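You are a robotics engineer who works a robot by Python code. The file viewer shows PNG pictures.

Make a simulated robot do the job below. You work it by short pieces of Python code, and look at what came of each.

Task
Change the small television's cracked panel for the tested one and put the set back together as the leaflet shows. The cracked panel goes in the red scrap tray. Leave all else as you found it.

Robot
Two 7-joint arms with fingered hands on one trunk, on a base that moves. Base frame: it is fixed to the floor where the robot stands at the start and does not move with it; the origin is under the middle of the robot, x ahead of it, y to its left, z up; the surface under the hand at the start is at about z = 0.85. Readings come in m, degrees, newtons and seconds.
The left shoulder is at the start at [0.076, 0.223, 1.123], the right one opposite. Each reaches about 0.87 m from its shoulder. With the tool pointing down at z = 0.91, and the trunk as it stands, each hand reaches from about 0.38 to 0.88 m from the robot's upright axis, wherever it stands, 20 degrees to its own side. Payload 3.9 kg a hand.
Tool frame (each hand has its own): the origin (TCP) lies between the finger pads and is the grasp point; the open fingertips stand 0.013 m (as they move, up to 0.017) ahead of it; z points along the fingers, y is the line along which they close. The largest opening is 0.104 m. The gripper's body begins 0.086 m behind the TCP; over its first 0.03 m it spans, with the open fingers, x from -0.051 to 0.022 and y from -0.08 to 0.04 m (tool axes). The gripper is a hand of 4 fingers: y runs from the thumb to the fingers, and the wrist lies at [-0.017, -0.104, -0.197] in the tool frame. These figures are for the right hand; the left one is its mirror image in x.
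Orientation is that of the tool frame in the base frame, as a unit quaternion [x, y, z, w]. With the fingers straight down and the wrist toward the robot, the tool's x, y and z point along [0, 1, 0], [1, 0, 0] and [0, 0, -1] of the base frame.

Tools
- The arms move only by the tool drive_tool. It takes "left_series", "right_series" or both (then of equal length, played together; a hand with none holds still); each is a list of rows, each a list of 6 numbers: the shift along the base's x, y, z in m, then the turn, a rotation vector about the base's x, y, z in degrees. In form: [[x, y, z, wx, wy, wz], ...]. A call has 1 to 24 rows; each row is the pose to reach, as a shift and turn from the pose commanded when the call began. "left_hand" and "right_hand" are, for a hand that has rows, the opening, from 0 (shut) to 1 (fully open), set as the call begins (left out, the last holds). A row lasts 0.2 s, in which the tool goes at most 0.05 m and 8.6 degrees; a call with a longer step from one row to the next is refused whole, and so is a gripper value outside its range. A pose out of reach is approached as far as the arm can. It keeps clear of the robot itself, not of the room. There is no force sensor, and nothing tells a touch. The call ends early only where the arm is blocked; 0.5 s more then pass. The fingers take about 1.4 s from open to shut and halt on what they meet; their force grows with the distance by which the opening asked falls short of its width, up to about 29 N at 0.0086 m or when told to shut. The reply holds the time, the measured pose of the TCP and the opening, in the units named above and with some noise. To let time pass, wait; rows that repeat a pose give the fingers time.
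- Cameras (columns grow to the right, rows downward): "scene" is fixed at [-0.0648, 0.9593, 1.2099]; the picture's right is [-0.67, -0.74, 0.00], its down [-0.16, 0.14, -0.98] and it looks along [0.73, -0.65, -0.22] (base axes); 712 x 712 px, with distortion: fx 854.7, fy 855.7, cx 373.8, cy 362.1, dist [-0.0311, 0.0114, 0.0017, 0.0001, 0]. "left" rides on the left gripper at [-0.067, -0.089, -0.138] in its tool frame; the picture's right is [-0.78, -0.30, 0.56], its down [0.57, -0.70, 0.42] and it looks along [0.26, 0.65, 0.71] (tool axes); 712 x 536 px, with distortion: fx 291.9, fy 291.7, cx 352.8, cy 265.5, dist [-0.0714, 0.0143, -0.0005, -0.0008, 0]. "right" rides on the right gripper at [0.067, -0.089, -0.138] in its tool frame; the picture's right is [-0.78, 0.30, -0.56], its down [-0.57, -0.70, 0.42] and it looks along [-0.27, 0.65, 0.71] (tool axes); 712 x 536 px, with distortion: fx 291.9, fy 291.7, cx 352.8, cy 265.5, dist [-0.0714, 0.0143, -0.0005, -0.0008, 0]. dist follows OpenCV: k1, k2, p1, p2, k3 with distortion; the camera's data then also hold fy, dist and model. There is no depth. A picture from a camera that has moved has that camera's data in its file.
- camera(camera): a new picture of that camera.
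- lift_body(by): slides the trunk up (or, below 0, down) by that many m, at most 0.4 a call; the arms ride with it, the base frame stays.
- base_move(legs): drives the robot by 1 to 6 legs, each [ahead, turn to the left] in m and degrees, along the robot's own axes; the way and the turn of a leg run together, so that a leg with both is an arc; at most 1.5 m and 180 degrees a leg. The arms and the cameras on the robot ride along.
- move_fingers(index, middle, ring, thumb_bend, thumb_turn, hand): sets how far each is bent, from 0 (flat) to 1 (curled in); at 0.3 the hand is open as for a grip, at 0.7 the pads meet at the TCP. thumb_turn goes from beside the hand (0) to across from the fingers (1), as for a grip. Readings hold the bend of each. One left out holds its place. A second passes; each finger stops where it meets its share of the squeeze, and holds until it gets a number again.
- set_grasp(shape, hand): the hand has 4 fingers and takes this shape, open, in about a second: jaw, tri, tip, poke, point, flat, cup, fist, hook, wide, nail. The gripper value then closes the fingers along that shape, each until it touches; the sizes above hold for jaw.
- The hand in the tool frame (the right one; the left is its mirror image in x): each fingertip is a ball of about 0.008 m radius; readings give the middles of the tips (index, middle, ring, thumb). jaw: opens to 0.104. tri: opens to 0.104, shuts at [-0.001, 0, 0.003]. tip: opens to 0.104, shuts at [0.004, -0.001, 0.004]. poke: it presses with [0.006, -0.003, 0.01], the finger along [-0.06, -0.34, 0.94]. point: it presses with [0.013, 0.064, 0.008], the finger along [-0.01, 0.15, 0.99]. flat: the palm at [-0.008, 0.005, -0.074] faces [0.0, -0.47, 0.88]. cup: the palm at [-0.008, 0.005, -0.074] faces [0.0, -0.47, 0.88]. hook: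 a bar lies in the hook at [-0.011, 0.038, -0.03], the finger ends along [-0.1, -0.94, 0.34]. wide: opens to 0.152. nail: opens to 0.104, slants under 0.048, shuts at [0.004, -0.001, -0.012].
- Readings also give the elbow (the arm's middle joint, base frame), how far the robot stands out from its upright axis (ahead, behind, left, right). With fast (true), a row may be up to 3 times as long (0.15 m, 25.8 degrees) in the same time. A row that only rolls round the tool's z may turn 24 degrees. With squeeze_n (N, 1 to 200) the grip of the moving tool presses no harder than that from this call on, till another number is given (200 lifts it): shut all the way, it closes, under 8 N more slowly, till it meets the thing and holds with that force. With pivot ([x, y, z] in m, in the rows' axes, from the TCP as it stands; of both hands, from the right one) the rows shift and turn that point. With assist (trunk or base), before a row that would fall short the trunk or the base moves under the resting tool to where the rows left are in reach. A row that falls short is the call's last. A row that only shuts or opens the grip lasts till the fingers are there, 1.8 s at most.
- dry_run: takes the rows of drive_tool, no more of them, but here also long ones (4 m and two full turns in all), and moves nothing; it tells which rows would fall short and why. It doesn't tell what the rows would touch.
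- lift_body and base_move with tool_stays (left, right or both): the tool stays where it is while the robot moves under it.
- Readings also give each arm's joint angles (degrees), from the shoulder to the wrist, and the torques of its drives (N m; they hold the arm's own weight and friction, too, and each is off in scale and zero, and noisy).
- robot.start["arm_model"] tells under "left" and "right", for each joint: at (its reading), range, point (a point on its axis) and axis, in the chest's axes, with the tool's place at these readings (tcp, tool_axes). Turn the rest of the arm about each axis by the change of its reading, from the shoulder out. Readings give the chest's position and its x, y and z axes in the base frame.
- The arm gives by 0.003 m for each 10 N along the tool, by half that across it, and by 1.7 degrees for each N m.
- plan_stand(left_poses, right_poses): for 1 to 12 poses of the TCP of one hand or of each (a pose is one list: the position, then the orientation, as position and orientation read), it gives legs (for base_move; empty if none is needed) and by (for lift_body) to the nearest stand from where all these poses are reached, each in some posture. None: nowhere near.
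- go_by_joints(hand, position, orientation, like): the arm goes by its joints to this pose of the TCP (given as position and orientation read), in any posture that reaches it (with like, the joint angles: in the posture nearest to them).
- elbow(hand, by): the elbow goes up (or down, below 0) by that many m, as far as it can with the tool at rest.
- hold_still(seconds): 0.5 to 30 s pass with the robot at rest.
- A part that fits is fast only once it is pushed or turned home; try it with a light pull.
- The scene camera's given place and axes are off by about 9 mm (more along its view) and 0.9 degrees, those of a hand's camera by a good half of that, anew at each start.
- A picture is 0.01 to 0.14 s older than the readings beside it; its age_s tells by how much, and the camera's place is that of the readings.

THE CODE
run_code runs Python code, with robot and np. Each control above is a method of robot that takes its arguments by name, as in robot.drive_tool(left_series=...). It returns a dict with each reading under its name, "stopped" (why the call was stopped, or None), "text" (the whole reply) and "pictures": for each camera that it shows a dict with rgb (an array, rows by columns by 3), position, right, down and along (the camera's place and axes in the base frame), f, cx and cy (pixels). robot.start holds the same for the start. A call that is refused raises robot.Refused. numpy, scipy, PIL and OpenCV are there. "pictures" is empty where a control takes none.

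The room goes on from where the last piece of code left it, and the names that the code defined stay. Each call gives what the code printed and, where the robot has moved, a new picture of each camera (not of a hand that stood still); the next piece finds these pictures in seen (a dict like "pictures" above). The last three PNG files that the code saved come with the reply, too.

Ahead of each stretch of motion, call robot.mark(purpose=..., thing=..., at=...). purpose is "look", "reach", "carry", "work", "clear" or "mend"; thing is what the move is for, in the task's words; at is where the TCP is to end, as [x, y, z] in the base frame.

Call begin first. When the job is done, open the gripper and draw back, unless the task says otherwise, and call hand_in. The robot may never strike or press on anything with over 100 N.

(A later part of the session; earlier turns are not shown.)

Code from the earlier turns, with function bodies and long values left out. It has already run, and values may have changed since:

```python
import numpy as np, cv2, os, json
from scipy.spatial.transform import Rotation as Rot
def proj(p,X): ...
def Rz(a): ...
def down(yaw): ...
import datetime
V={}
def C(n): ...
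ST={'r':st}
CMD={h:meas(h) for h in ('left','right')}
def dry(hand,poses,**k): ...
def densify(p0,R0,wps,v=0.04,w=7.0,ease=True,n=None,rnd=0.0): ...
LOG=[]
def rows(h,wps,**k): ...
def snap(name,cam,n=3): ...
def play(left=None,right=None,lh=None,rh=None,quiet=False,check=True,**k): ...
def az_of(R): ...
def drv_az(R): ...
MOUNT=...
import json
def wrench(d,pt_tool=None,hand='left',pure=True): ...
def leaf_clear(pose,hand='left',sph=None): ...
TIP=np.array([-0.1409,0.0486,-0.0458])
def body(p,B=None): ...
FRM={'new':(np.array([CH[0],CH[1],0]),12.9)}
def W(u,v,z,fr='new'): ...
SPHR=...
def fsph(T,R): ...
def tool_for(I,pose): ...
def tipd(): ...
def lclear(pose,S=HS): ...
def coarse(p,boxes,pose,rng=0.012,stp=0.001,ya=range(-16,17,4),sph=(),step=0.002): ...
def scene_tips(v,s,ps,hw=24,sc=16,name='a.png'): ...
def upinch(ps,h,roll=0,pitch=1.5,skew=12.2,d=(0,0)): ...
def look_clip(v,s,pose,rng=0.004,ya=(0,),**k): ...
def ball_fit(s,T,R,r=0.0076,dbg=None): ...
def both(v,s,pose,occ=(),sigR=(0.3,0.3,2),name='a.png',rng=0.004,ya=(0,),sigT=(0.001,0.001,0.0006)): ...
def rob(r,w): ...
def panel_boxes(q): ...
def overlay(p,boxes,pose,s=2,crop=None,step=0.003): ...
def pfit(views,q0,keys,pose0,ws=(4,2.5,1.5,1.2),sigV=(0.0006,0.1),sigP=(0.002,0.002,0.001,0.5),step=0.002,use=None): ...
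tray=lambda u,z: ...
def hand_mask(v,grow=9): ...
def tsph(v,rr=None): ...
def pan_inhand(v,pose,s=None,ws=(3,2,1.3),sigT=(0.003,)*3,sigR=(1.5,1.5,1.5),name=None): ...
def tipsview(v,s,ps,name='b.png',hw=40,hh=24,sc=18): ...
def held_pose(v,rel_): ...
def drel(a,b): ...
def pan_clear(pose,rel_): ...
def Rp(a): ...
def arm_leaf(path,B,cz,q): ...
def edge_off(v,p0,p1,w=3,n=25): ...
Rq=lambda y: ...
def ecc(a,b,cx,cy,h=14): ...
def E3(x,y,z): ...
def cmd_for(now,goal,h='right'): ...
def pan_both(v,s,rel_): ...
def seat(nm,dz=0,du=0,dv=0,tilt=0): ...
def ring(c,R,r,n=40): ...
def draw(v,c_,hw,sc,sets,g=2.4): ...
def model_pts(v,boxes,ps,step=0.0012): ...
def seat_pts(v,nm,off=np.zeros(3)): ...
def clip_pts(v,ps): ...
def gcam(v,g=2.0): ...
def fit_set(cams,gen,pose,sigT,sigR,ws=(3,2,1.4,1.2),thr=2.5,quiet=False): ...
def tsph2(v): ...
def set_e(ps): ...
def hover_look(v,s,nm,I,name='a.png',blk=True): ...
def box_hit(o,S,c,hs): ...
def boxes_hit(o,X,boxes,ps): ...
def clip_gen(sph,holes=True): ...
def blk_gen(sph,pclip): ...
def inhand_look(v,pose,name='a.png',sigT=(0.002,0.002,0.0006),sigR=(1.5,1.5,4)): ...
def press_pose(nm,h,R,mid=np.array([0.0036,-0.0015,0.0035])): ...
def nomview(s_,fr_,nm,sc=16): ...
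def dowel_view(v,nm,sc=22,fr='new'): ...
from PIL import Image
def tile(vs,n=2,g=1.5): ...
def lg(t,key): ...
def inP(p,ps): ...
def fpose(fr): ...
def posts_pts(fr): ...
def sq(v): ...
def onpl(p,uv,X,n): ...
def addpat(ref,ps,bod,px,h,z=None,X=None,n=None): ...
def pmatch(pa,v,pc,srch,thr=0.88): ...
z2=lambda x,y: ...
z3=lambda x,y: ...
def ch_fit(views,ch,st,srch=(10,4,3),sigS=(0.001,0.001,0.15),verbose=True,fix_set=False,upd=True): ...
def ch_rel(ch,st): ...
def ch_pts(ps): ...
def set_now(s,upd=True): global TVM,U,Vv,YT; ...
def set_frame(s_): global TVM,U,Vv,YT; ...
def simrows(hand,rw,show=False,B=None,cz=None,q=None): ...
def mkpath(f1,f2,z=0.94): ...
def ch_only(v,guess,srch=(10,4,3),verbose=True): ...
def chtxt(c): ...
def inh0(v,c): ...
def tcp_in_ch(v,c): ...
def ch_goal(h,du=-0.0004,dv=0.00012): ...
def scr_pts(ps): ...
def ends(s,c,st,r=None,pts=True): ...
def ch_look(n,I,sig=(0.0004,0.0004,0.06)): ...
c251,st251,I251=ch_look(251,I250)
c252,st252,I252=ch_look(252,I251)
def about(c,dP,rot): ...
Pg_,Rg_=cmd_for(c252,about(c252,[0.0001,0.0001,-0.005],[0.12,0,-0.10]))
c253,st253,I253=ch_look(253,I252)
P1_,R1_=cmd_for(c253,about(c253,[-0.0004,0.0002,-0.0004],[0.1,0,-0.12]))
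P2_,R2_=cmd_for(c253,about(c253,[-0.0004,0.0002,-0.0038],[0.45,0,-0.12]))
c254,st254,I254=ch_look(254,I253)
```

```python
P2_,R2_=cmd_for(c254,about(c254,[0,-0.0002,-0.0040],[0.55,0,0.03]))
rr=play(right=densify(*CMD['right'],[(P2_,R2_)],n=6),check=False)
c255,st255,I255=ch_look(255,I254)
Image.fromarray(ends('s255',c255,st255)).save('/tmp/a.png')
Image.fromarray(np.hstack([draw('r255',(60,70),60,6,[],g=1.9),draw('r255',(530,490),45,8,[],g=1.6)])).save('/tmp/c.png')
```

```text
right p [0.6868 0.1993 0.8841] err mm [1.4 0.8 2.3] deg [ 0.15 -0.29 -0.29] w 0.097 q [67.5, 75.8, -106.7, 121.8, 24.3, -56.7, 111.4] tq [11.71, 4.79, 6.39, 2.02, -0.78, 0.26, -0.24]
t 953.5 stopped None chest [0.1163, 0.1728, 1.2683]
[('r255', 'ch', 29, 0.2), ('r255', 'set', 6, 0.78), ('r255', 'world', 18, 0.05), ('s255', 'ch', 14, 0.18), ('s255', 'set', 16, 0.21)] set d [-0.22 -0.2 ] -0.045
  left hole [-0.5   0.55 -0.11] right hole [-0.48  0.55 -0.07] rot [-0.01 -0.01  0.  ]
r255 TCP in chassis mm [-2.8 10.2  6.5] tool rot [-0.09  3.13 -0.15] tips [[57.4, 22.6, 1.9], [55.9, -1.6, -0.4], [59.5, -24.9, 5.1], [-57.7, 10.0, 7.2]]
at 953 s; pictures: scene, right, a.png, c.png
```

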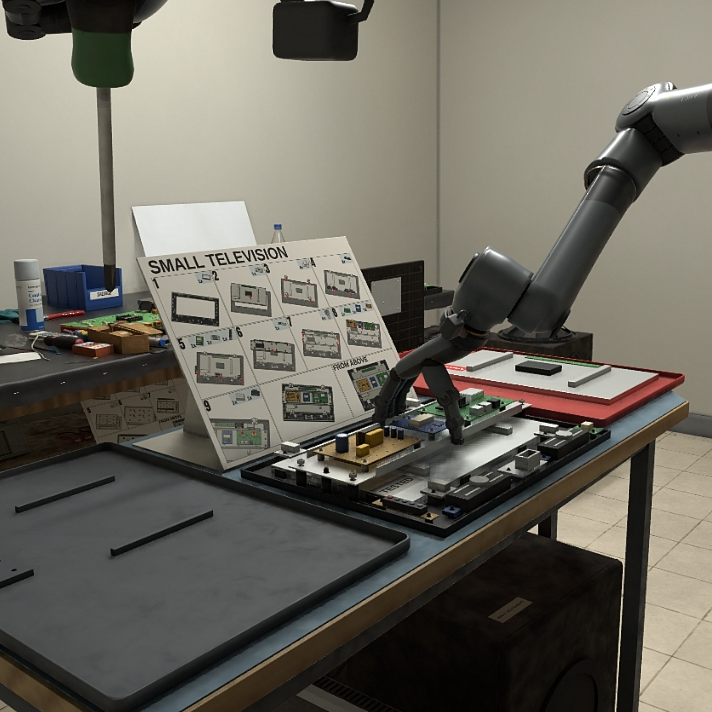

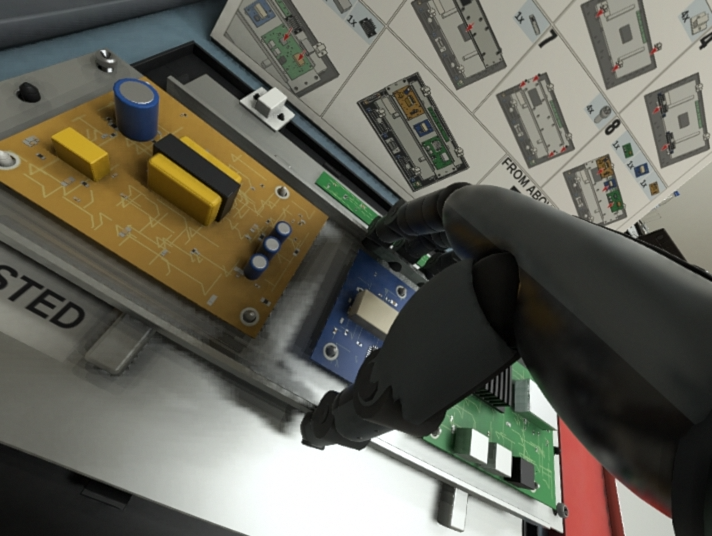

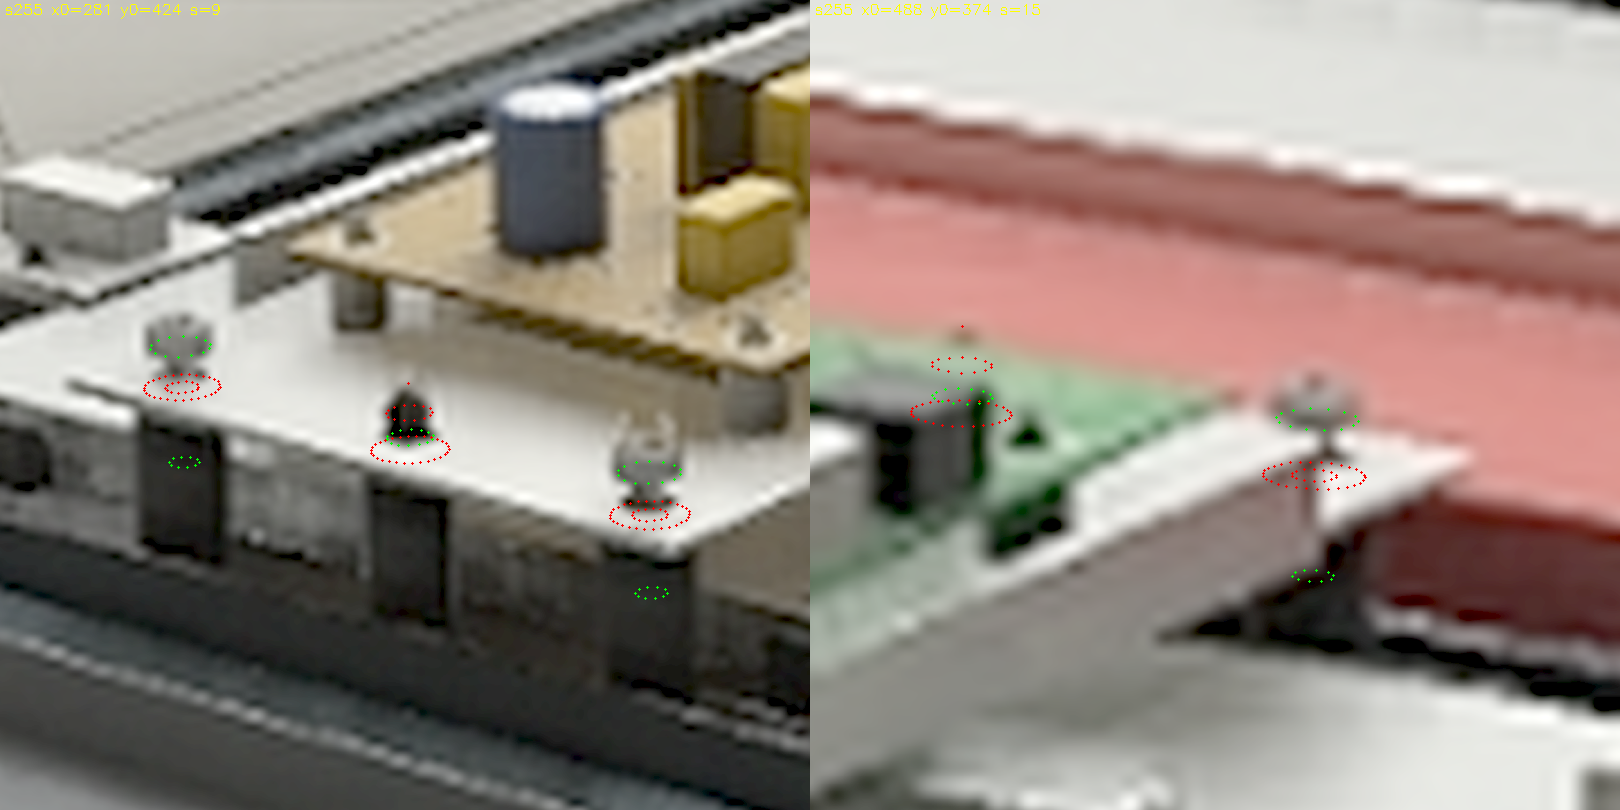

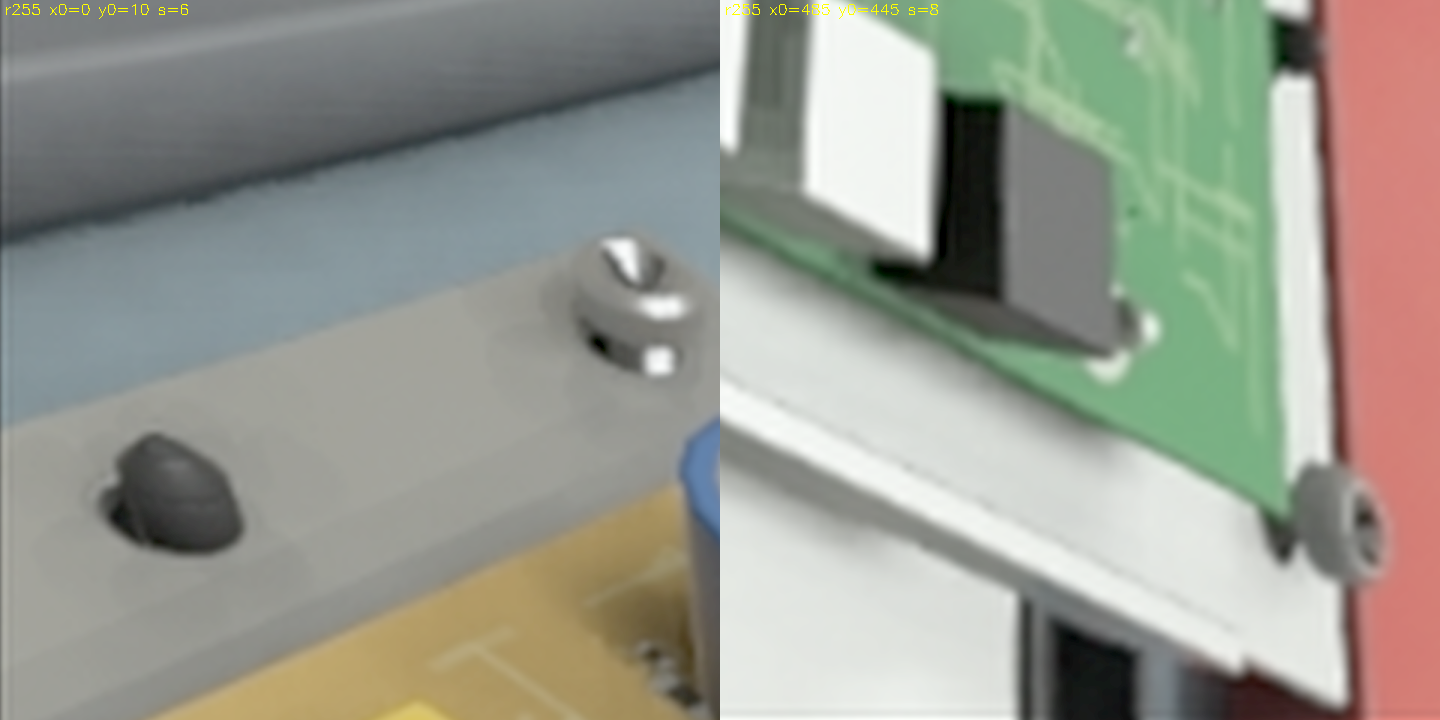

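```python
def pdict(t):
    d={}
    for l in t.split('\n'):
        if ': ' in l:
            k,v=l.split(': ',1)
            try: d[k]=json.loads(v)
            except Exception: d[k]=v
    return d
for i in range(0,187):
    d=pdict(LOG[i])
    if 'left_position' not in d or d.get('time_s',0)<100: continue
    p=np.array(d['left_position']); R=Rot.from_quat(d['left_orientation']).as_matrix(); t=p+R@TIP; Fw,Mz,e=wrench(d)
    print(i,d['time_s'],np.round(t,3),'az',round(drv_az(R)),'F',np.round(Fw,0),'Mz %.2f'%Mz,'B',d['robot x, y, heading'],round(d['chest position'][2],2),'R',np.round(d['right_position'],2))
```

```text
0.52  1.03]
117 426.6 [ 0.695 -0.041  0.889] az 142 F [-0.  1.  3.] Mz 0.14 B [0.1158, 0.1751, -42.9] 1.28 R [ 0.11 -0.52  1.03]
118 430.8 [0.697 0.039 0.898] az 1 F [ 0. -0.  0.] Mz -0.06 B [0.1158, 0.1751, -42.9] 1.28 R [ 0.11 -0.52  1.03]
119 434.8 [ 0.744 -0.023  0.896] az -139 F [-0.  0. -0.] Mz -0.04 B [0.1158, 0.1751, -42.9] 1.28 R [ 0.11 -0.53  1.03]
120 435.8 [ 0.743 -0.022  0.889] az -139 F [-1. -0.  3.] Mz 0.14 B [0.1158, 0.1751, -42.9] 1.28 R [ 0.11 -0.52  1.03]
121 439.6 [0.695 0.035 0.89 ] az 1 F [ 2. -2.  4.] Mz 0.00 B [0.1158, 0.1751, -42.9] 1.28 R [ 0.11 -0.52  1.03]
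122 443.6 [ 0.695 -0.039  0.89 ] az 142 F [ 1.  1. -1.] Mz -0.03 B [0.1158, 0.1751, -42.9] 1.28 R [ 0.11 -0.52  1.03]
123 447.9 [0.693 0.041 0.899] az 1 F [-0.  0.  1.] Mz -0.02 B [0.1158, 0.1751, -42.9] 1.28 R [ 0.11 -0.52  1.03]
124 451.8 [ 0.743 -0.023  0.901] az -139 F [-0. -0. -0.] Mz 0.09 B [0.1158, 0.1751, -42.9] 1.28 R [ 0.11 -0.52  1.03]
125 453.1 [ 0.738 -0.013  0.89 ] az -138 F [-2.  0. 10.] Mz 0.16 B [0.1158, 0.1751, -42.9] 1.28 R [ 0.11 -0.52  1.03]
126 454.4 [ 0.738 -0.017  0.888] az -138 F [-1.  0.  5.] Mz 0.07 B [0.1158, 0.1751, -42.9] 1.28 R [ 0.11 -0.52  1.03]
127 458.4 [0.693 0.026 0.889] az 1 F [ 2. -2.  6.] Mz 0.01 B [0.1158, 0.1751, -42.9] 1.28 R [ 0.11 -0.52  1.03]
128 462.4 [ 0.701 -0.034  0.889] az 141 F [-0.  1.  5.] Mz 0.02 B [0.1158, 0.1751, -42.9] 1.28 R [ 0.11 -0.52  1.03]
129 466.5 [0.699 0.032 0.898] az 0 F [ 1. -0. -1.] Mz -0.07 B [0.1158, 0.1751, -42.9] 1.28 R [ 0.11 -0.52  1.03]
130 470.4 [ 0.737 -0.017  0.896] az -140 F [-0. -0.  0.] Mz -0.06 B [0.1158, 0.1751, -42.9] 1.28 R [ 0.11 -0.52  1.03]
131 471.4 [ 0.736 -0.015  0.889] az -140 F [-1. -0.  2.] Mz 0.11 B [0.1158, 0.1751, -42.9] 1.28 R [ 0.11 -0.52  1.03]
132 475.2 [0.696 0.028 0.889] az 0 F [ 2. -2. -0.] Mz -0.10 B [0.1158, 0.1751, -42.9] 1.28 R [ 0.11 -0.52  1.03]
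133 479.1 [ 0.701 -0.03   0.889] az 142 F [0. 2. 2.] Mz 0.15 B [0.1158, 0.1751, -42.9] 1.28 R [ 0.11 -0.52  1.03]
134 483.2 [0.698 0.03  0.899] az 0 F [ 1. -1. -2.] Mz -0.07 B [0.1158, 0.1751, -42.9] 1.28 R [ 0.11 -0.52  1.03]
135 487.0 [ 0.736 -0.013  0.898] az -139 F [-0. -0. -0.] Mz 0.02 B [0.1158, 0.1751, -42.9] 1.28 R [ 0.11 -0.53  1.03]
136 488.6 [ 0.719 -0.004  0.895] az -129 F [-0.  0. -0.] Mz 0.04 B [0.1158, 0.1751, -42.9] 1.28 R [ 0.11 -0.52  1.03]
137 489.9 [ 0.719 -0.008  0.887] az -129 F [-0. -0.  4.] Mz 0.11 B [0.1158, 0.1751, -42.9] 1.28 R [ 0.11 -0.52  1.03]
138 492.6 [0.714 0.011 0.886] az -42 F [ 1. -2.  7.] Mz 0.20 B [0.1158, 0.1751, -42.9] 1.28 R [ 0.11 -0.52  1.03]
139 494.8 [0.698 0.007 0.887] az 33 F [ 0. -0.  8.] Mz -0.09 B [0.1158, 0.1751, -42.9] 1.28 R [ 0.11 -0.52  1.03]
140 497.0 [ 0.697 -0.01   0.888] az 109 F [0. 1. 7.] Mz -0.07 B [0.1158, 0.1751, -42.9] 1.28 R [ 0.11 -0.52  1.03]
141 500.0 [0.756 0.017 0.915] az 27 F [ 0.  0. -0.] Mz -0.07 B [0.1158, 0.1751, -42.9] 1.28 R [ 0.11 -0.52  1.03]
142 503.6 [0.797 0.024 0.898] az -74 F [ 0. -0. -0.] Mz 0.02 B [0.1158, 0.1751, -42.9] 1.28 R [ 0.11 -0.52  1.03]
143 504.9 [0.797 0.023 0.884] az -74 F [-1. -0.  1.] Mz -0.04 B [0.1158, 0.1751, -42.9] 1.28 R [ 0.11 -0.52  1.03]
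144 510.0 [0.778 0.006 0.883] az 118 F [0. 0. 7.] Mz 0.02 B [0.1158, 0.1751, -42.9] 1.28 R [ 0.11 -0.52  1.03]
145 515.4 [0.795 0.022 0.894] az -74 F [-0.  0.  0.] Mz -0.02 B [0.1158, 0.1751, -42.9] 1.28 R [ 0.11 -0.52  1.03]
146 516.6 [0.794 0.023 0.884] az -74 F [-1. -1.  2.] Mz -0.01 B [0.1158, 0.1751, -42.9] 1.28 R [ 0.11 -0.52  1.03]
147 521.8 [0.78  0.007 0.885] az 119 F [0. 2. 8.] Mz 0.06 B [0.1158, 0.1751, -42.9] 1.28 R [ 0.11 -0.52  1.03]
148 527.2 [0.796 0.026 0.894] az -74 F [0. 0. 0.] Mz 0.00 B [0.1158, 0.1751, -42.9] 1.28 R [ 0.11 -0.52  1.03]
149 528.6 [0.793 0.021 0.885] az -74 F [ 0.  0. -0.] Mz 0.08 B [0.1158, 0.1751, -42.9] 1.28 R [ 0.11 -0.52  1.03]
150 533.7 [0.778 0.007 0.883] az 119 F [1. 1. 3.] Mz 0.06 B [0.1158, 0.1751, -42.9] 1.28 R [ 0.11 -0.52  1.03]
151 538.9 [0.793 0.022 0.894] az -74 F [-0.  0.  0.] Mz -0.04 B [0.1158, 0.1751, -42.9] 1.28 R [ 0.11 -0.52  1.03]
152 540.5 [0.792 0.024 0.884] az -74 F [ 0. -1.  3.] Mz 0.07 B [0.1158, 0.1751, -42.9] 1.28 R [ 0.11 -0.52  1.03]
153 545.6 [0.779 0.007 0.885] az 119 F [ 0.  2. 10.] Mz -0.03 B [0.1158, 0.1751, -42.9] 1.28 R [ 0.11 -0.52  1.03]
154 551.6 [0.795 0.023 0.896] az -74 F [ 0. -0. -0.] Mz -0.00 B [0.1158, 0.1751, -42.9] 1.28 R [ 0.11 -0.52  1.03]
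155 552.9 [0.794 0.023 0.885] az -74 F [-1. -1.  2.] Mz 0.06 B [0.1158, 0.1751, -42.9] 1.28 R [ 0.11 -0.52  1.03]
156 557.9 [0.779 0.007 0.886] az 119 F [1. 1. 6.] Mz -0.09 B [0.1158, 0.1751, -42.9] 1.28 R [ 0.11 -0.52  1.03]
157 563.2 [0.792 0.023 0.894] az -74 F [-0.  0.  0.] Mz -0.02 B [0.1158, 0.1751, -42.9] 1.28 R [ 0.11 -0.52  1.03]
158 564.1 [0.793 0.022 0.886] az -73 F [-0. -0.  0.] Mz 0.01 B [0.1158, 0.1751, -42.9] 1.28 R [ 0.11 -0.52  1.03]
159 566.8 [0.778 0.023 0.885] az 10 F [ 2. -1.  2.] Mz -0.06 B [0.1158, 0.1751, -42.9] 1.28 R [ 0.11 -0.53  1.03]
160 570.2 [0.78  0.011 0.889] az 119 F [ 0.  0. -1.] Mz 0.06 B [0.1158, 0.1751, -42.9] 1.28 R [ 0.11 -0.52  1.03]
161 575.5 [0.79  0.024 0.893] az -74 F [-0.  0.  0.] Mz -0.02 B [0.1158, 0.1751, -42.9] 1.28 R [ 0.11 -0.52  1.03]
162 576.5 [0.79  0.019 0.887] az -74 F [-0. -0.  0.] Mz -0.02 B [0.1158, 0.1751, -42.9] 1.28 R [ 0.11 -0.52  1.03]
163 581.9 [0.781 0.012 0.885] az 119 F [1. 0. 2.] Mz 0.01 B [0.1158, 0.1751, -42.9] 1.28 R [ 0.11 -0.52  1.03]
164 587.2 [0.791 0.02  0.894] az -73 F [-0.  0.  0.] Mz -0.02 B [0.1158, 0.1751, -42.9] 1.28 R [ 0.11 -0.52  1.03]
165 588.3 [0.789 0.018 0.886] az -73 F [0. 0. 0.] Mz 0.03 B [0.1158, 0.1751, -42.9] 1.28 R [ 0.11 -0.52  1.03]
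166 591.2 [0.783 0.021 0.885] az 23 F [ 0. -1.  2.] Mz -0.09 B [0.1158, 0.1751, -42.9] 1.28 R [ 0.11 -0.52  1.03]
167 594.2 [0.783 0.014 0.885] az 119 F [0. 1. 4.] Mz -0.08 B [0.1158, 0.1751, -42.9] 1.28 R [ 0.11 -0.52  1.03]
168 599.7 [0.787 0.018 0.893] az -73 F [-0.  1.  0.] Mz -0.01 B [0.1158, 0.1751, -42.9] 1.28 R [ 0.11 -0.52  1.03]
169 600.6 [0.788 0.018 0.886] az -73 F [-0. -0.  0.] Mz -0.07 B [0.1158, 0.175, -42.9] 1.28 R [ 0.11 -0.52  1.03]
170 603.9 [0.781 0.021 0.884] az 23 F [ 1. -1.  5.] Mz -0.10 B [0.1158, 0.1751, -42.9] 1.28 R [ 0.11 -0.53  1.03]
171 606.9 [0.784 0.016 0.887] az 119 F [ 0. -0.  0.] Mz 0.04 B [0.1158, 0.175, -42.9] 1.28 R [ 0.11 -0.52  1.03]
172 612.2 [0.786 0.019 0.894] az -73 F [-0.  1.  1.] Mz -0.01 B [0.1158, 0.175, -42.9] 1.28 R [ 0.11 -0.52  1.03]
173 613.3 [0.787 0.015 0.887] az -73 F [-0. -0.  0.] Mz 0.00 B [0.1158, 0.175, -42.9] 1.28 R [ 0.11 -0.52  1.03]
174 615.3 [0.784 0.019 0.886] az -10 F [ 1. -1.  3.] Mz -0.07 B [0.1158, 0.175, -42.9] 1.28 R [ 0.11 -0.52  1.03]
175 617.3 [0.783 0.017 0.886] az 54 F [1. 0. 7.] Mz -0.13 B [0.1157, 0.1751, -42.9] 1.28 R [ 0.11 -0.52  1.03]
176 619.4 [0.783 0.016 0.886] az 119 F [0. 0. 5.] Mz -0.00 B [0.1157, 0.175, -42.9] 1.28 R [ 0.11 -0.52  1.03]
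177 624.7 [0.785 0.014 0.895] az -73 F [-0.  0.  0.] Mz 0.00 B [0.1158, 0.175, -42.9] 1.28 R [ 0.11 -0.52  1.03]
178 626.7 [ 0.71  -0.029  0.953] az -81 F [ 0. -1. -0.] Mz 0.09 B [0.1158, 0.175, -42.9] 1.28 R [ 0.11 -0.52  1.03]
179 630.6 [0.711 0.372 0.952] az -44 F [ 0. -0. -0.] Mz 0.04 B [0.1158, 0.1702, -5.7] 1.28 R [ 0.53 -0.39  1.03]
180 632.0 [0.698 0.397 0.892] az -72 F [-0. -0. -0.] Mz 0.13 B [0.1158, 0.1702, -5.7] 1.28 R [ 0.53 -0.39  1.03]
181 633.0 [0.699 0.397 0.886] az -72 F [ 0. -1.  5.] Mz -0.01 B [0.1158, 0.1702, -5.7] 1.28 R [ 0.53 -0.39  1.03]
182 635.2 [0.698 0.398 0.887] az 0 F [0. 0. 3.] Mz 0.13 B [0.1159, 0.1702, -5.7] 1.28 R [ 0.53 -0.39  1.03]
183 637.4 [0.697 0.398 0.885] az 75 F [0. 0. 0.] Mz -0.05 B [0.1158, 0.1702, -5.7] 1.28 R [ 0.53 -0.39  1.03]
184 640.7 [0.611 0.593 1.16 ] az 21 F [-1.  0.  0.] Mz -0.02 B [0.1158, 0.1702, -5.7] 1.28 R [ 0.53 -0.39  1.03]
185 642.9 [0.302 0.795 1.159] az 54 F [-0. -0. -1.] Mz -0.02 B [0.1183, 0.1687, 27.2] 1.28 R [ 0.77 -0.07  1.03]
186 645.9 [0.302 0.795 1.159] az 54 F [ 1.  0. -1.] Mz -0.06 B [0.1183, 0.1687, 27.3] 1.28 R [0.69 0.06 0.99]
at 953 s; pictures: none, as the robot has not moved
```

```python
for i in range(0,118):
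    d=pdict(LOG[i])
    if 'left_position' not in d or d.get('time_s',0)<45: continue
    p=np.array(d['left_position']); R=Rot.from_quat(d['left_orientation']).as_matrix(); t=p+R@TIP; Fw,Mz,e=wrench(d)
    print(i,d['time_s'],np.round(t,3),'az',round(drv_az(R)),'F',np.round(Fw,0),'Mz %.2f'%Mz,'B',np.round(d['robot x, y, heading'],2),round(d['chest position'][2],2))
```

```text
] Mz -0.04 B [0.12 0.18 4.3 ] 1.28
24 80.2 [0.646 0.364 0.895] az 174 F [-0.  1.  2.] Mz 0.02 B [0.12 0.18 4.3 ] 1.28
25 84.3 [0.585 0.385 0.903] az 45 F [-0.  0.  1.] Mz 0.04 B [0.12 0.18 4.3 ] 1.28
26 88.3 [0.645 0.411 0.9  ] az -95 F [-0. -0. -1.] Mz -0.04 B [0.12 0.18 4.3 ] 1.28
27 92.5 [0.588 0.394 0.895] az 24 F [ 2. -1.  0.] Mz -0.10 B [0.12 0.18 4.3 ] 1.28
28 96.7 [0.644 0.366 0.894] az 174 F [-0. -0. -1.] Mz 0.14 B [0.12 0.18 4.3 ] 1.28
29 100.7 [0.589 0.383 0.904] az 45 F [-1.  0.  1.] Mz 0.03 B [0.12 0.18 4.3 ] 1.28
30 104.7 [0.642 0.41  0.9  ] az -95 F [-0. -0. -0.] Mz -0.07 B [0.12 0.18 4.3 ] 1.28
31 109.0 [0.59  0.398 0.894] az 24 F [ 2. -0.  1.] Mz -0.13 B [0.12 0.18 4.3 ] 1.28
32 113.2 [0.642 0.363 0.894] az 174 F [-1. -0.  4.] Mz -0.02 B [0.12 0.18 4.3 ] 1.28
33 117.4 [0.59  0.388 0.903] az 45 F [-0.  0.  0.] Mz -0.02 B [0.12 0.18 4.3 ] 1.28
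34 121.5 [0.645 0.409 0.901] az -96 F [-0. -0. -0.] Mz 0.02 B [0.12 0.18 4.3 ] 1.28
35 125.6 [0.591 0.397 0.894] az 24 F [1. 0. 2.] Mz -0.11 B [0.12 0.18 4.3 ] 1.28
36 129.8 [0.64  0.364 0.895] az 174 F [-1.  0.  1.] Mz -0.07 B [0.12 0.18 4.3 ] 1.28
37 134.0 [0.589 0.386 0.902] az 45 F [-0.  0.  0.] Mz -0.03 B [0.12 0.18 4.3 ] 1.28
38 138.1 [0.644 0.407 0.901] az -96 F [ 0. -0. -1.] Mz -0.03 B [0.12 0.18 4.3 ] 1.28
39 142.4 [0.591 0.402 0.894] az 24 F [ 0. -1. -1.] Mz -0.07 B [0.12 0.18 4.3 ] 1.28
40 146.5 [0.635 0.362 0.895] az 174 F [ 1. -0. -1.] Mz 0.11 B [0.12 0.18 4.3 ] 1.28
41 150.7 [0.591 0.393 0.901] az 45 F [-0. -0.  1.] Mz -0.02 B [0.12 0.18 4.3 ] 1.28
42 155.0 [0.646 0.401 0.9  ] az -96 F [0. 0. 1.] Mz -0.01 B [0.12 0.18 4.3 ] 1.28
43 159.4 [0.595 0.403 0.893] az 24 F [ 1. -1.  0.] Mz -0.05 B [0.12 0.18 4.3 ] 1.28
44 163.7 [0.633 0.361 0.894] az 174 F [-1.  1.  1.] Mz -0.10 B [0.12 0.18 4.3 ] 1.28
45 167.9 [0.592 0.394 0.903] az 44 F [ 0. -0.  0.] Mz -0.05 B [0.12 0.18 4.3 ] 1.28
46 172.0 [0.646 0.4   0.899] az -96 F [0. 0. 0.] Mz -0.04 B [0.12 0.18 4.3 ] 1.28
47 173.3 [0.645 0.398 0.893] az -96 F [-1. -0.  6.] Mz 0.04 B [0.12 0.18 4.3 ] 1.28
48 177.1 [0.593 0.393 0.893] az 40 F [1. 0. 5.] Mz -0.04 B [0.12 0.18 4.3 ] 1.28
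49 181.0 [0.632 0.363 0.891] az 174 F [-0. -0.  1.] Mz 0.10 B [0.12 0.18 4.3 ] 1.28
50 182.4 [0.633 0.362 0.907] az 174 F [ 0. -0. -0.] Mz 0.04 B [0.12 0.18 4.3 ] 1.28
51 186.4 [0.596 0.397 0.907] az 38 F [ 0. -0. -0.] Mz -0.07 B [0.12 0.18 4.3 ] 1.28
52 190.3 [0.647 0.398 0.903] az -96 F [ 0. -0.  0.] Mz -0.05 B [0.12 0.18 4.3 ] 1.28
53 194.7 [0.598 0.4   0.892] az 24 F [ 2. -1.  1.] Mz -0.09 B [0.12 0.18 4.3 ] 1.28
54 199.0 [0.633 0.364 0.893] az 174 F [-0.  0. -0.] Mz 0.13 B [0.12 0.18 4.3 ] 1.28
55 203.7 [0.594 0.394 0.9  ] az 47 F [-0.  0.  0.] Mz 0.05 B [0.12 0.18 4.3 ] 1.28
56 208.3 [0.641 0.398 0.898] az -95 F [-0. -0. -0.] Mz 0.04 B [0.12 0.18 4.3 ] 1.28
57 213.0 [0.601 0.398 0.89 ] az 24 F [ 1. -0.  4.] Mz -0.02 B [0.12 0.18 4.3 ] 1.28
58 217.4 [0.635 0.368 0.889] az 175 F [-1.  1.  6.] Mz -0.01 B [0.12 0.18 4.3 ] 1.28
59 222.1 [0.599 0.391 0.899] az 47 F [ 1. -0. -1.] Mz -0.07 B [0.12 0.18 4.3 ] 1.28
60 226.9 [0.64  0.398 0.899] az -95 F [-0.  0.  0.] Mz 0.03 B [0.12 0.18 4.3 ] 1.28
61 231.3 [0.606 0.395 0.889] az 16 F [ 1. -1.  2.] Mz -0.01 B [0.12 0.18 4.3 ] 1.28
62 236.0 [0.629 0.374 0.89 ] az 175 F [-0.  1.  3.] Mz 0.00 B [0.12 0.18 4.3 ] 1.28
63 240.5 [0.605 0.387 0.898] az 47 F [-0.  0.  1.] Mz 0.02 B [0.12 0.18 4.3 ] 1.28
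64 244.5 [0.635 0.398 0.897] az -95 F [-0.  0.  0.] Mz -0.01 B [0.12 0.18 4.3 ] 1.28
65 252.6 [0.627 0.386 0.893] az -92 F [-0. -0. -0.] Mz 0.06 B [0.12 0.18 4.3 ] 1.28
66 253.7 [0.626 0.388 0.89 ] az -92 F [-0. -1. 12.] Mz -0.00 B [0.12 0.18 4.3 ] 1.28
67 256.8 [0.62  0.398 0.887] az -4 F [ 1. -0.  5.] Mz -1.06 B [0.12 0.18 4.3 ] 1.28
68 259.9 [0.6   0.384 0.888] az 83 F [-8.  0.  6.] Mz -2.20 B [0.12 0.18 4.2 ] 1.28
69 261.0 [0.598 0.384 0.889] az 80 F [-0. -1. -0.] Mz -0.09 B [0.12 0.18 4.3 ] 1.28
70 262.7 [0.6   0.386 0.92 ] az 81 F [ 0. -0. -1.] Mz -0.04 B [0.12 0.18 4.3 ] 1.28
71 265.2 [0.69  0.424 0.917] az 9 F [-1.  0.  1.] Mz 0.14 B [0.12 0.18 4.3 ] 1.28
72 266.8 [0.691 0.425 0.917] az 9 F [ 0. -0. -1.] Mz -0.04 B [0.12 0.17 1.9 ] 1.28
73 270.0 [0.737 0.407 0.898] az -90 F [ 0. -0. -0.] Mz -0.06 B [0.12 0.17 1.9 ] 1.28
74 271.2 [0.739 0.412 0.891] az -84 F [-0.  0.  3.] Mz -0.01 B [0.12 0.17 1.9 ] 1.28
75 276.5 [0.665 0.377 0.89 ] az 108 F [ 1. -0.  5.] Mz 0.04 B [0.12 0.17 1.9 ] 1.28
76 282.1 [0.739 0.414 0.899] az -84 F [-0.  0.  0.] Mz -0.00 B [0.12 0.17 1.9 ] 1.28
77 283.4 [0.738 0.417 0.892] az -84 F [ 0. -0. -0.] Mz 0.02 B [0.12 0.17 1.9 ] 1.28
78 288.8 [0.666 0.374 0.891] az 108 F [-0. -1.  1.] Mz -0.05 B [0.12 0.17 1.9 ] 1.28
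79 294.4 [0.74  0.416 0.9  ] az -84 F [-0.  0.  0.] Mz -0.01 B [0.12 0.17 1.9 ] 1.28
80 295.5 [0.736 0.419 0.891] az -84 F [-0. -1.  1.] Mz 0.11 B [0.12 0.17 1.9 ] 1.28
81 300.8 [0.667 0.371 0.89 ] az 108 F [0. 1. 2.] Mz 0.05 B [0.12 0.17 1.9 ] 1.28
82 306.4 [0.738 0.418 0.899] az -84 F [-0. -0.  0.] Mz -0.02 B [0.12 0.17 1.9 ] 1.28
83 307.5 [0.738 0.418 0.895] az -84 F [-2. -2.  9.] Mz 0.13 B [0.12 0.17 1.9 ] 1.28
84 310.5 [0.684 0.44  0.892] az 0 F [-1.  1. -0.] Mz 0.01 B [0.12 0.17 1.9 ] 1.28
85 313.6 [0.664 0.371 0.892] az 108 F [-0.  0.  3.] Mz 0.07 B [0.12 0.17 1.9 ] 1.28
86 319.2 [0.739 0.419 0.899] az -84 F [-0. -0. -0.] Mz 0.06 B [0.12 0.17 1.9 ] 1.28
87 320.0 [0.739 0.418 0.891] az -84 F [-0. -1.  3.] Mz 0.12 B [0.12 0.17 1.9 ] 1.28
88 325.1 [0.664 0.369 0.892] az 108 F [0. 0. 5.] Mz 0.06 B [0.12 0.17 1.9 ] 1.28
89 330.8 [0.736 0.418 0.897] az -84 F [-0.  0.  0.] Mz 0.01 B [0.12 0.17 1.9 ] 1.28
90 331.8 [0.739 0.417 0.892] az -84 F [-0. -0.  0.] Mz 0.09 B [0.12 0.17 1.9 ] 1.28
91 336.8 [0.666 0.373 0.891] az 108 F [0. 0. 4.] Mz -0.03 B [0.12 0.17 1.9 ] 1.28
92 342.4 [0.739 0.416 0.898] az -84 F [-0. -0. -0.] Mz -0.00 B [0.12 0.17 1.9 ] 1.28
93 343.1 [0.738 0.416 0.892] az -84 F [-0. -1.  3.] Mz 0.16 B [0.12 0.17 1.9 ] 1.28
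94 348.3 [0.666 0.372 0.892] az 108 F [1. 2. 8.] Mz 0.06 B [0.12 0.17 1.9 ] 1.28
95 354.1 [0.736 0.417 0.898] az -84 F [-0. -0.  0.] Mz 0.03 B [0.12 0.17 1.9 ] 1.28
96 355.0 [0.737 0.418 0.892] az -84 F [-0. -1.  2.] Mz 0.08 B [0.12 0.17 1.9 ] 1.28
97 360.2 [0.667 0.373 0.892] az 108 F [0. 1. 1.] Mz -0.09 B [0.12 0.17 1.9 ] 1.28
98 365.9 [0.739 0.418 0.9  ] az -84 F [ 0. -0. -1.] Mz 0.06 B [0.12 0.17 1.9 ] 1.28
99 366.7 [0.739 0.419 0.893] az -84 F [-0. -0.  1.] Mz 0.05 B [0.12 0.17 1.9 ] 1.28
100 371.9 [0.665 0.372 0.892] az 108 F [1. 1. 4.] Mz 0.01 B [0.12 0.17 1.9 ] 1.28
101 377.8 [0.737 0.419 0.9  ] az -84 F [-0. -0. -0.] Mz 0.05 B [0.12 0.17 1.9 ] 1.28
102 378.9 [0.736 0.419 0.891] az -84 F [-0. -1.  1.] Mz 0.08 B [0.12 0.17 1.9 ] 1.28
103 381.9 [0.676 0.431 0.89 ] az 12 F [2. 0. 5.] Mz 0.21 B [0.12 0.17 1.9 ] 1.28
104 384.8 [0.667 0.372 0.891] az 108 F [1. 2. 4.] Mz 0.07 B [0.12 0.17 1.9 ] 1.28
105 390.4 [0.738 0.419 0.898] az -84 F [-0. -0. -0.] Mz -0.04 B [0.12 0.17 1.9 ] 1.28
106 391.6 [0.736 0.415 0.894] az -84 F [-1. -1.  5.] Mz 0.01 B [0.12 0.17 1.9 ] 1.28
107 393.9 [0.71  0.447 0.958] az -40 F [ 0. -0. -1.] Mz 0.11 B [0.12 0.17 1.9 ] 1.28
108 396.6 [ 0.729 -0.05   0.955] az -85 F [-0. -0. -1.] Mz 0.05 B [  0.12   0.18 -42.9 ] 1.28
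109 399.3 [ 0.742 -0.02   0.899] az -139 F [-0. -0. -0.] Mz 0.15 B [  0.12   0.18 -42.9 ] 1.28
110 401.1 [ 0.744 -0.021  0.887] az -139 F [-1. -1.  4.] Mz 0.20 B [  0.12   0.18 -42.9 ] 1.28
111 405.3 [0.692 0.039 0.887] az 2 F [ 3. -2.  3.] Mz 0.05 B [  0.12   0.18 -42.9 ] 1.28
112 409.2 [ 0.696 -0.042  0.888] az 142 F [-1.  3.  9.] Mz 0.20 B [  0.12   0.18 -42.9 ] 1.28
113 413.6 [0.693 0.041 0.901] az 1 F [ 0. -0. -0.] Mz -0.09 B [  0.12   0.18 -42.9 ] 1.28
114 417.6 [ 0.745 -0.021  0.897] az -139 F [-0.  0. -0.] Mz 0.05 B [  0.12   0.18 -42.9 ] 1.28
115 418.7 [ 0.744 -0.022  0.888] az -139 F [-1. -1.  1.] Mz 0.04 B [  0.12   0.18 -42.9 ] 1.28
116 422.6 [0.695 0.037 0.89 ] az 1 F [ 2. -2.  2.] Mz 0.03 B [  0.12   0.18 -42.9 ] 1.28
117 426.6 [ 0.695 -0.041  0.889] az 142 F [-0.  1.  3.] Mz 0.14 B [  0.12   0.18 -42.9 ] 1.28
at 953 s; pictures: none, as the robot has not moved
```

```python
snap('l255','left',3)
print([k for k in V if k[0]=='l'])
Image.fromarray(tile(['l255','l242','l121','l122' if 'l122' in V else 'l120'])).save('/tmp/a.png')
print(ST['r']['left_bend'],ST['r']['left_fingertips'])
```

```text
['l0', 'l1', 'l2', 'l3', 'l4', 'l5', 'l6', 'l7', 'l11', 'l12', 'l13', 'l14', 'l15', 'l16', 'l17', 'l18', 'l19', 'l20', 'l21', 'l22', 'l23', 'l24', 'l25', 'l26', 'l31', 'l32', 'l33', 'l34', 'l35', 'l36', 'l37', 'l38', 'l39', 'l40', 'l41', 'l42', 'l43', 'l44', 'l45', 'l46', 'l47', 'l48', 'l49', 'l50', 'l51', 'l52', 'l53', 'l54', 'l55', 'l56', 'l57', 'l58', 'l59', 'l59b', 'l60', 'l61', 'l62', 'l63', 'l64', 'l65', 'l66', 'l67', 'l68', 'l69', 'l70', 'l71', 'l72', 'l73', 'l74', 'l75', 'l76', 'l77', 'l78', 'l79', 'l80', 'l81', 'l82', 'l83', 'l84', 'l85', 'l86', 'l87', 'l88', 'l89', 'l90', 'l91', 'l92', 'l93', 'l94', 'l95', 'l96', 'l97', 'l98', 'l99', 'l100', 'l101', 'l102',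 'l103', 'l104', 'l105', 'l106', 'l107', 'l108', 'l109', 'l110', 'l111', 'l112', 'l113', 'l114', 'l115', 'l116', 'l117', 'l118', 'l119', 'l120', 'l121', 'l122', 'l123', 'l124', 'l130', 'l131', 'l188', 'l242', 'l255']
[0.98, 1.0, 1.0, 1.0, 0.99] [[-0.0083, -0.0025, -0.0539], [0.0105, -0.0094, -0.0553], [0.0299, -0.0088, -0.0599], [-0.0058, -0.0123, -0.027]]
at 953 s; pictures: a.png
```

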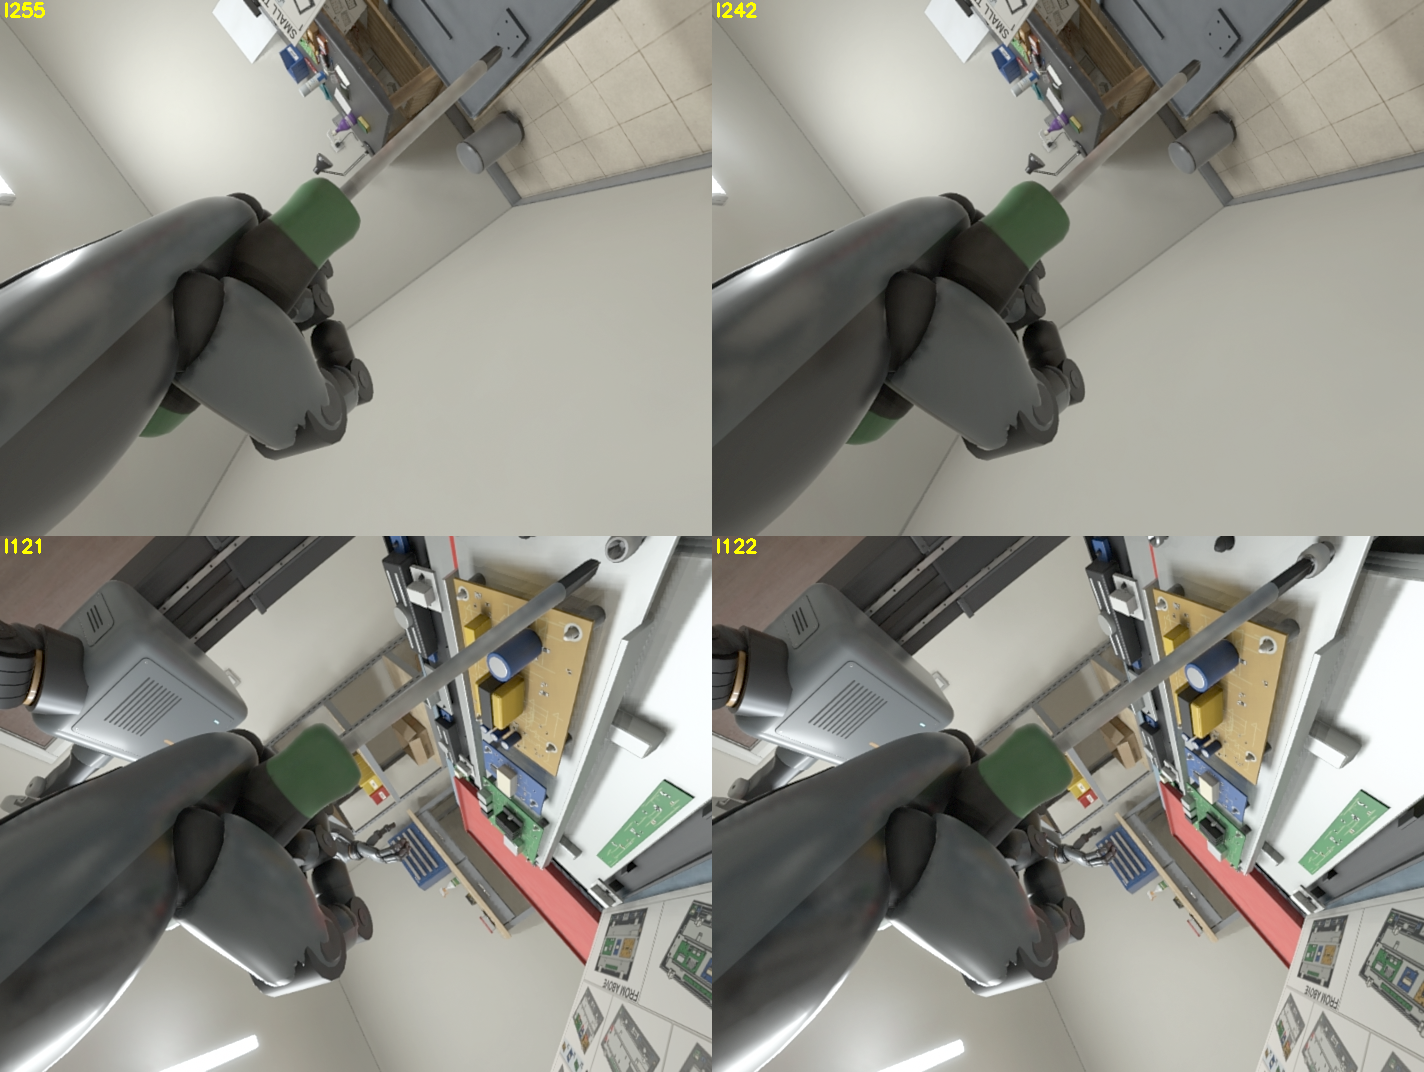

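```python
print(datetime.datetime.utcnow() if hasattr(datetime,'datetime') else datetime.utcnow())
set_frame(st255); 
Image.fromarray(tile(['r124','r125'])).save('/tmp/a.png')
print(V['r124']['tcp'], az_of(V['r124']['tcp'][1][:,[0,2,1]]))
Ppk=body([0.468,-0.516,1.03]); Rpk=V['r124']['tcp'][1]; print(Ppk)
p0,R0=CMD['right']
rw=rows('right',[(p0+[0,0,0.045],R0,0.015),(p0+[-0.005,-0.04,0.10],R0,0.03),(Ppk,Rpk,0.04)],rnd=0.7); print(len(rw),simrows('right',rw),dry('right',rw).split('\n')[0])
print(np.round([leaf_clear(r_,'right',SPHR) for r_ in rw],3), SPHR)
```

```text
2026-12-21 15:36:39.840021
(array([ 0.7708, -0.0689,  1.0305]), array([[-0.86683471,  0.49859561,  0.        ],
       [ 0.49859561,  0.86683471,  0.        ],
       [ 0.        ,  0.        , -1.        ]])) 60.09287049362101
[ 0.7708541  -0.06373191  1.03      ]
14 (np.float64(0.0), 7, 30, [71, 115, -92, 102, 137, -41, -52]) every row is in reach
[0.064 0.071 0.077 0.088 0.102 0.112 0.11  0.107 0.105 0.104 0.103 0.104
 0.105 0.106] {'wrist': (array([ 0.017, -0.104, -0.197]), 0.05), 'cam': (array([-0.067, -0.089, -0.138]), 0.035), 'palm': (array([ 0.01,  0.  , -0.09]), 0.05), 'fing': (array([ 0.012,  0.07 , -0.005]), 0.035), 'thumb': (array([ 0.   , -0.07 , -0.005]), 0.02)}
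at 953 s; pictures: scene, a.png
```

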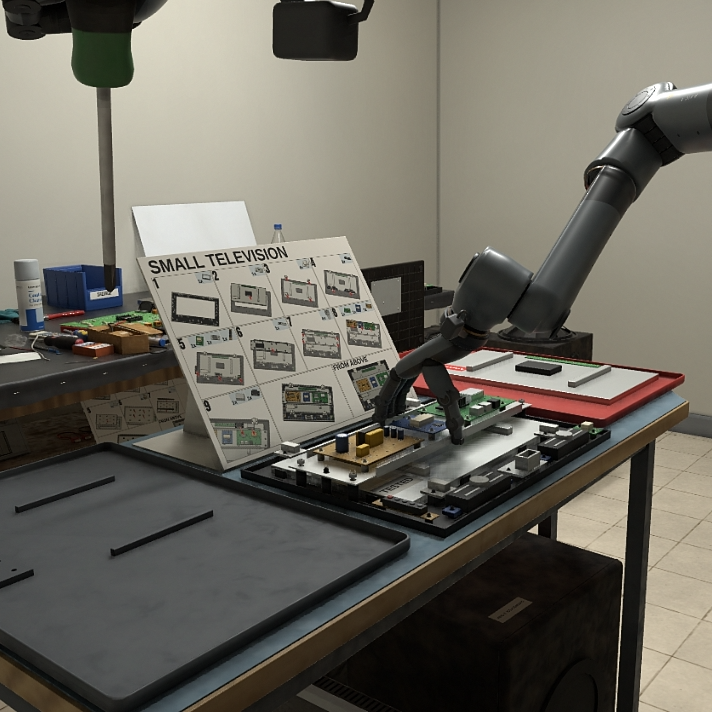

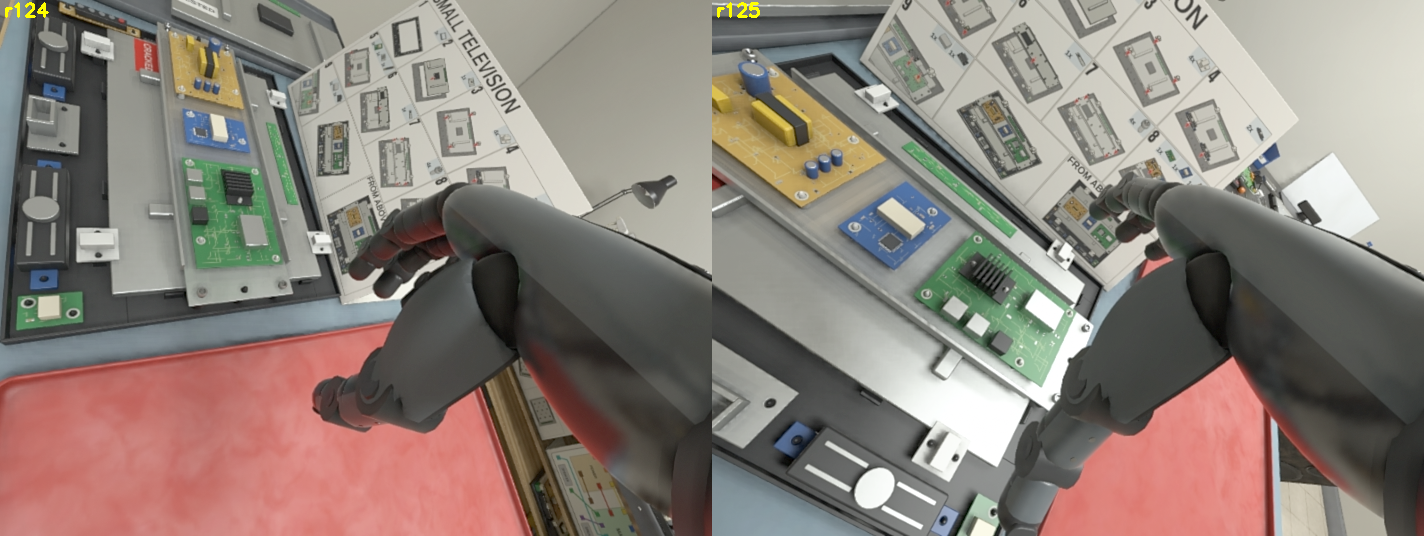

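```python
for yw in (15,25,35,45):
    Rk=down(yw); rw=rows('right',[(p0+[0,0,0.045],R0,0.015),(p0+[-0.005,-0.04,0.10],R0,0.03),(Ppk,Rk,0.04)],rnd=0.7)
    am,Rm=MOUNT['right']; cam=dict(V['r255']); cam['position']=Ppk+Rk@am; cam['right'],cam['down'],cam['along']=(Rk@Rm.T).T
    print(yw,len(rw),simrows('right',rw),np.round(proj(cam,np.array([W(.04,-.196,.887),W(-.04,-.196,.887),W(-.116,-.135,.87)]))).tolist(),round(min(leaf_clear(r_,'right',SPHR) for r_ in rw),3))
```

```text
15 13 (np.float64(0.0), 7, 8, [55, 122, -87, 123, 64, -25, 52]) [[216.0, 317.0], [147.0, 396.0], [-44.0, 460.0]] 0.064
25 13 (np.float64(0.0), 7, 15, [57, 122, -86, 121, 83, -22, 27]) [[226.0, 309.0], [147.0, 373.0], [-31.0, 398.0]] 0.064
35 13 (np.float64(0.0), 7, 22, [63, 121, -89, 117, 104, -25, -1]) [[236.0, 304.0], [151.0, 350.0], [-8.0, 344.0]] 0.064
45 13 (np.float64(0.0), 7, 29, [69, 119, -91, 111, 121, -31, -25]) [[247.0, 300.0], [160.0, 330.0], [22.0, 299.0]] 0.064
at 953 s; pictures: none, as the robot has not moved
```

```python
robot.mark(purpose='clear',thing='chassis',at=[float(x) for x in Ppk])
p0,R0=CMD['right']; p1=p0+[0.0005,0,0.002]
rr=play(right=[(p1,R0)]*5,rh=0.88,check=False)
tp_=np.array(rr['right_fingertips']); print(tp_)
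if tp_[:3,1].min()-tp_[3,1]>0.135:
    rw=rows('right',[(p1+[0,0,0.045],R0,0.012),(p1+[-0.005,-0.04,0.10],R0,0.03),(Ppk,down(40),0.04)],rnd=0.7)
    rr=play(right=rw)
snap('r256','right',4); snap('s256','scene',6)
c256,st256=ch_fit(['s256'],c255,FRM['new'],sigS=(0.0004,0.0004,0.06))
Image.fromarray(ends('s256',c256,st256,pts=False)).save('/tmp/a.png')
Image.fromarray(draw('r256',proj(C('r256'),W(0,-0.196,0.884)),75,8,[(np.vstack([ring(W(u_,-0.196,0.8877),np.eye(3),0.004,14) for u_ in(.04,-.04)]),(255,0,0))],g=1.5)).save('/tmp/b.png')
```

```text
right p [0.6847 0.1991 0.8842] err mm [-1.2  0.6  0.4] deg [-0.26 -0.24 -0.11] w 0.1352 q [67.5, 75.7, -106.7, 121.8, 24.6, -57.0, 111.2] tq [12.87, 6.0, 7.97, 0.77, -1.17, -0.16, -0.05]
t 955.0 stopped None chest [0.1174, 0.1722, 1.2692]
[[ 0.0148  0.0759 -0.0084]
 [-0.0109  0.0752 -0.0062]
 [-0.0373  0.0791 -0.0133]
 [ 0.0003 -0.0739 -0.0056]]
right p [ 0.7712 -0.0642  1.0296] err mm [ 0.3 -0.5 -0.4] deg [ 0.1  -0.05 -0.05] w 0.1348 q [79.7, 119.9, -102.7, 114.2, 109.7, -28.9, -13.1] tq [7.6, 4.82, 9.11, -2.74, -0.83, 0.59, 0.1]
t 958.2 stopped None chest [0.1176, 0.1736, 1.2698]
[('s256', 'ch', 15, 0.11), ('s256', 'set', 16, 0.14)] set d [0.19 0.17] 0.036
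  left hole [-1.02  0.83  0.16] right hole [-1.11  0.83  0.09] rot [ 0.01  0.11 -0.01]
at 958 s; pictures: scene, right, a.png, b.png
```

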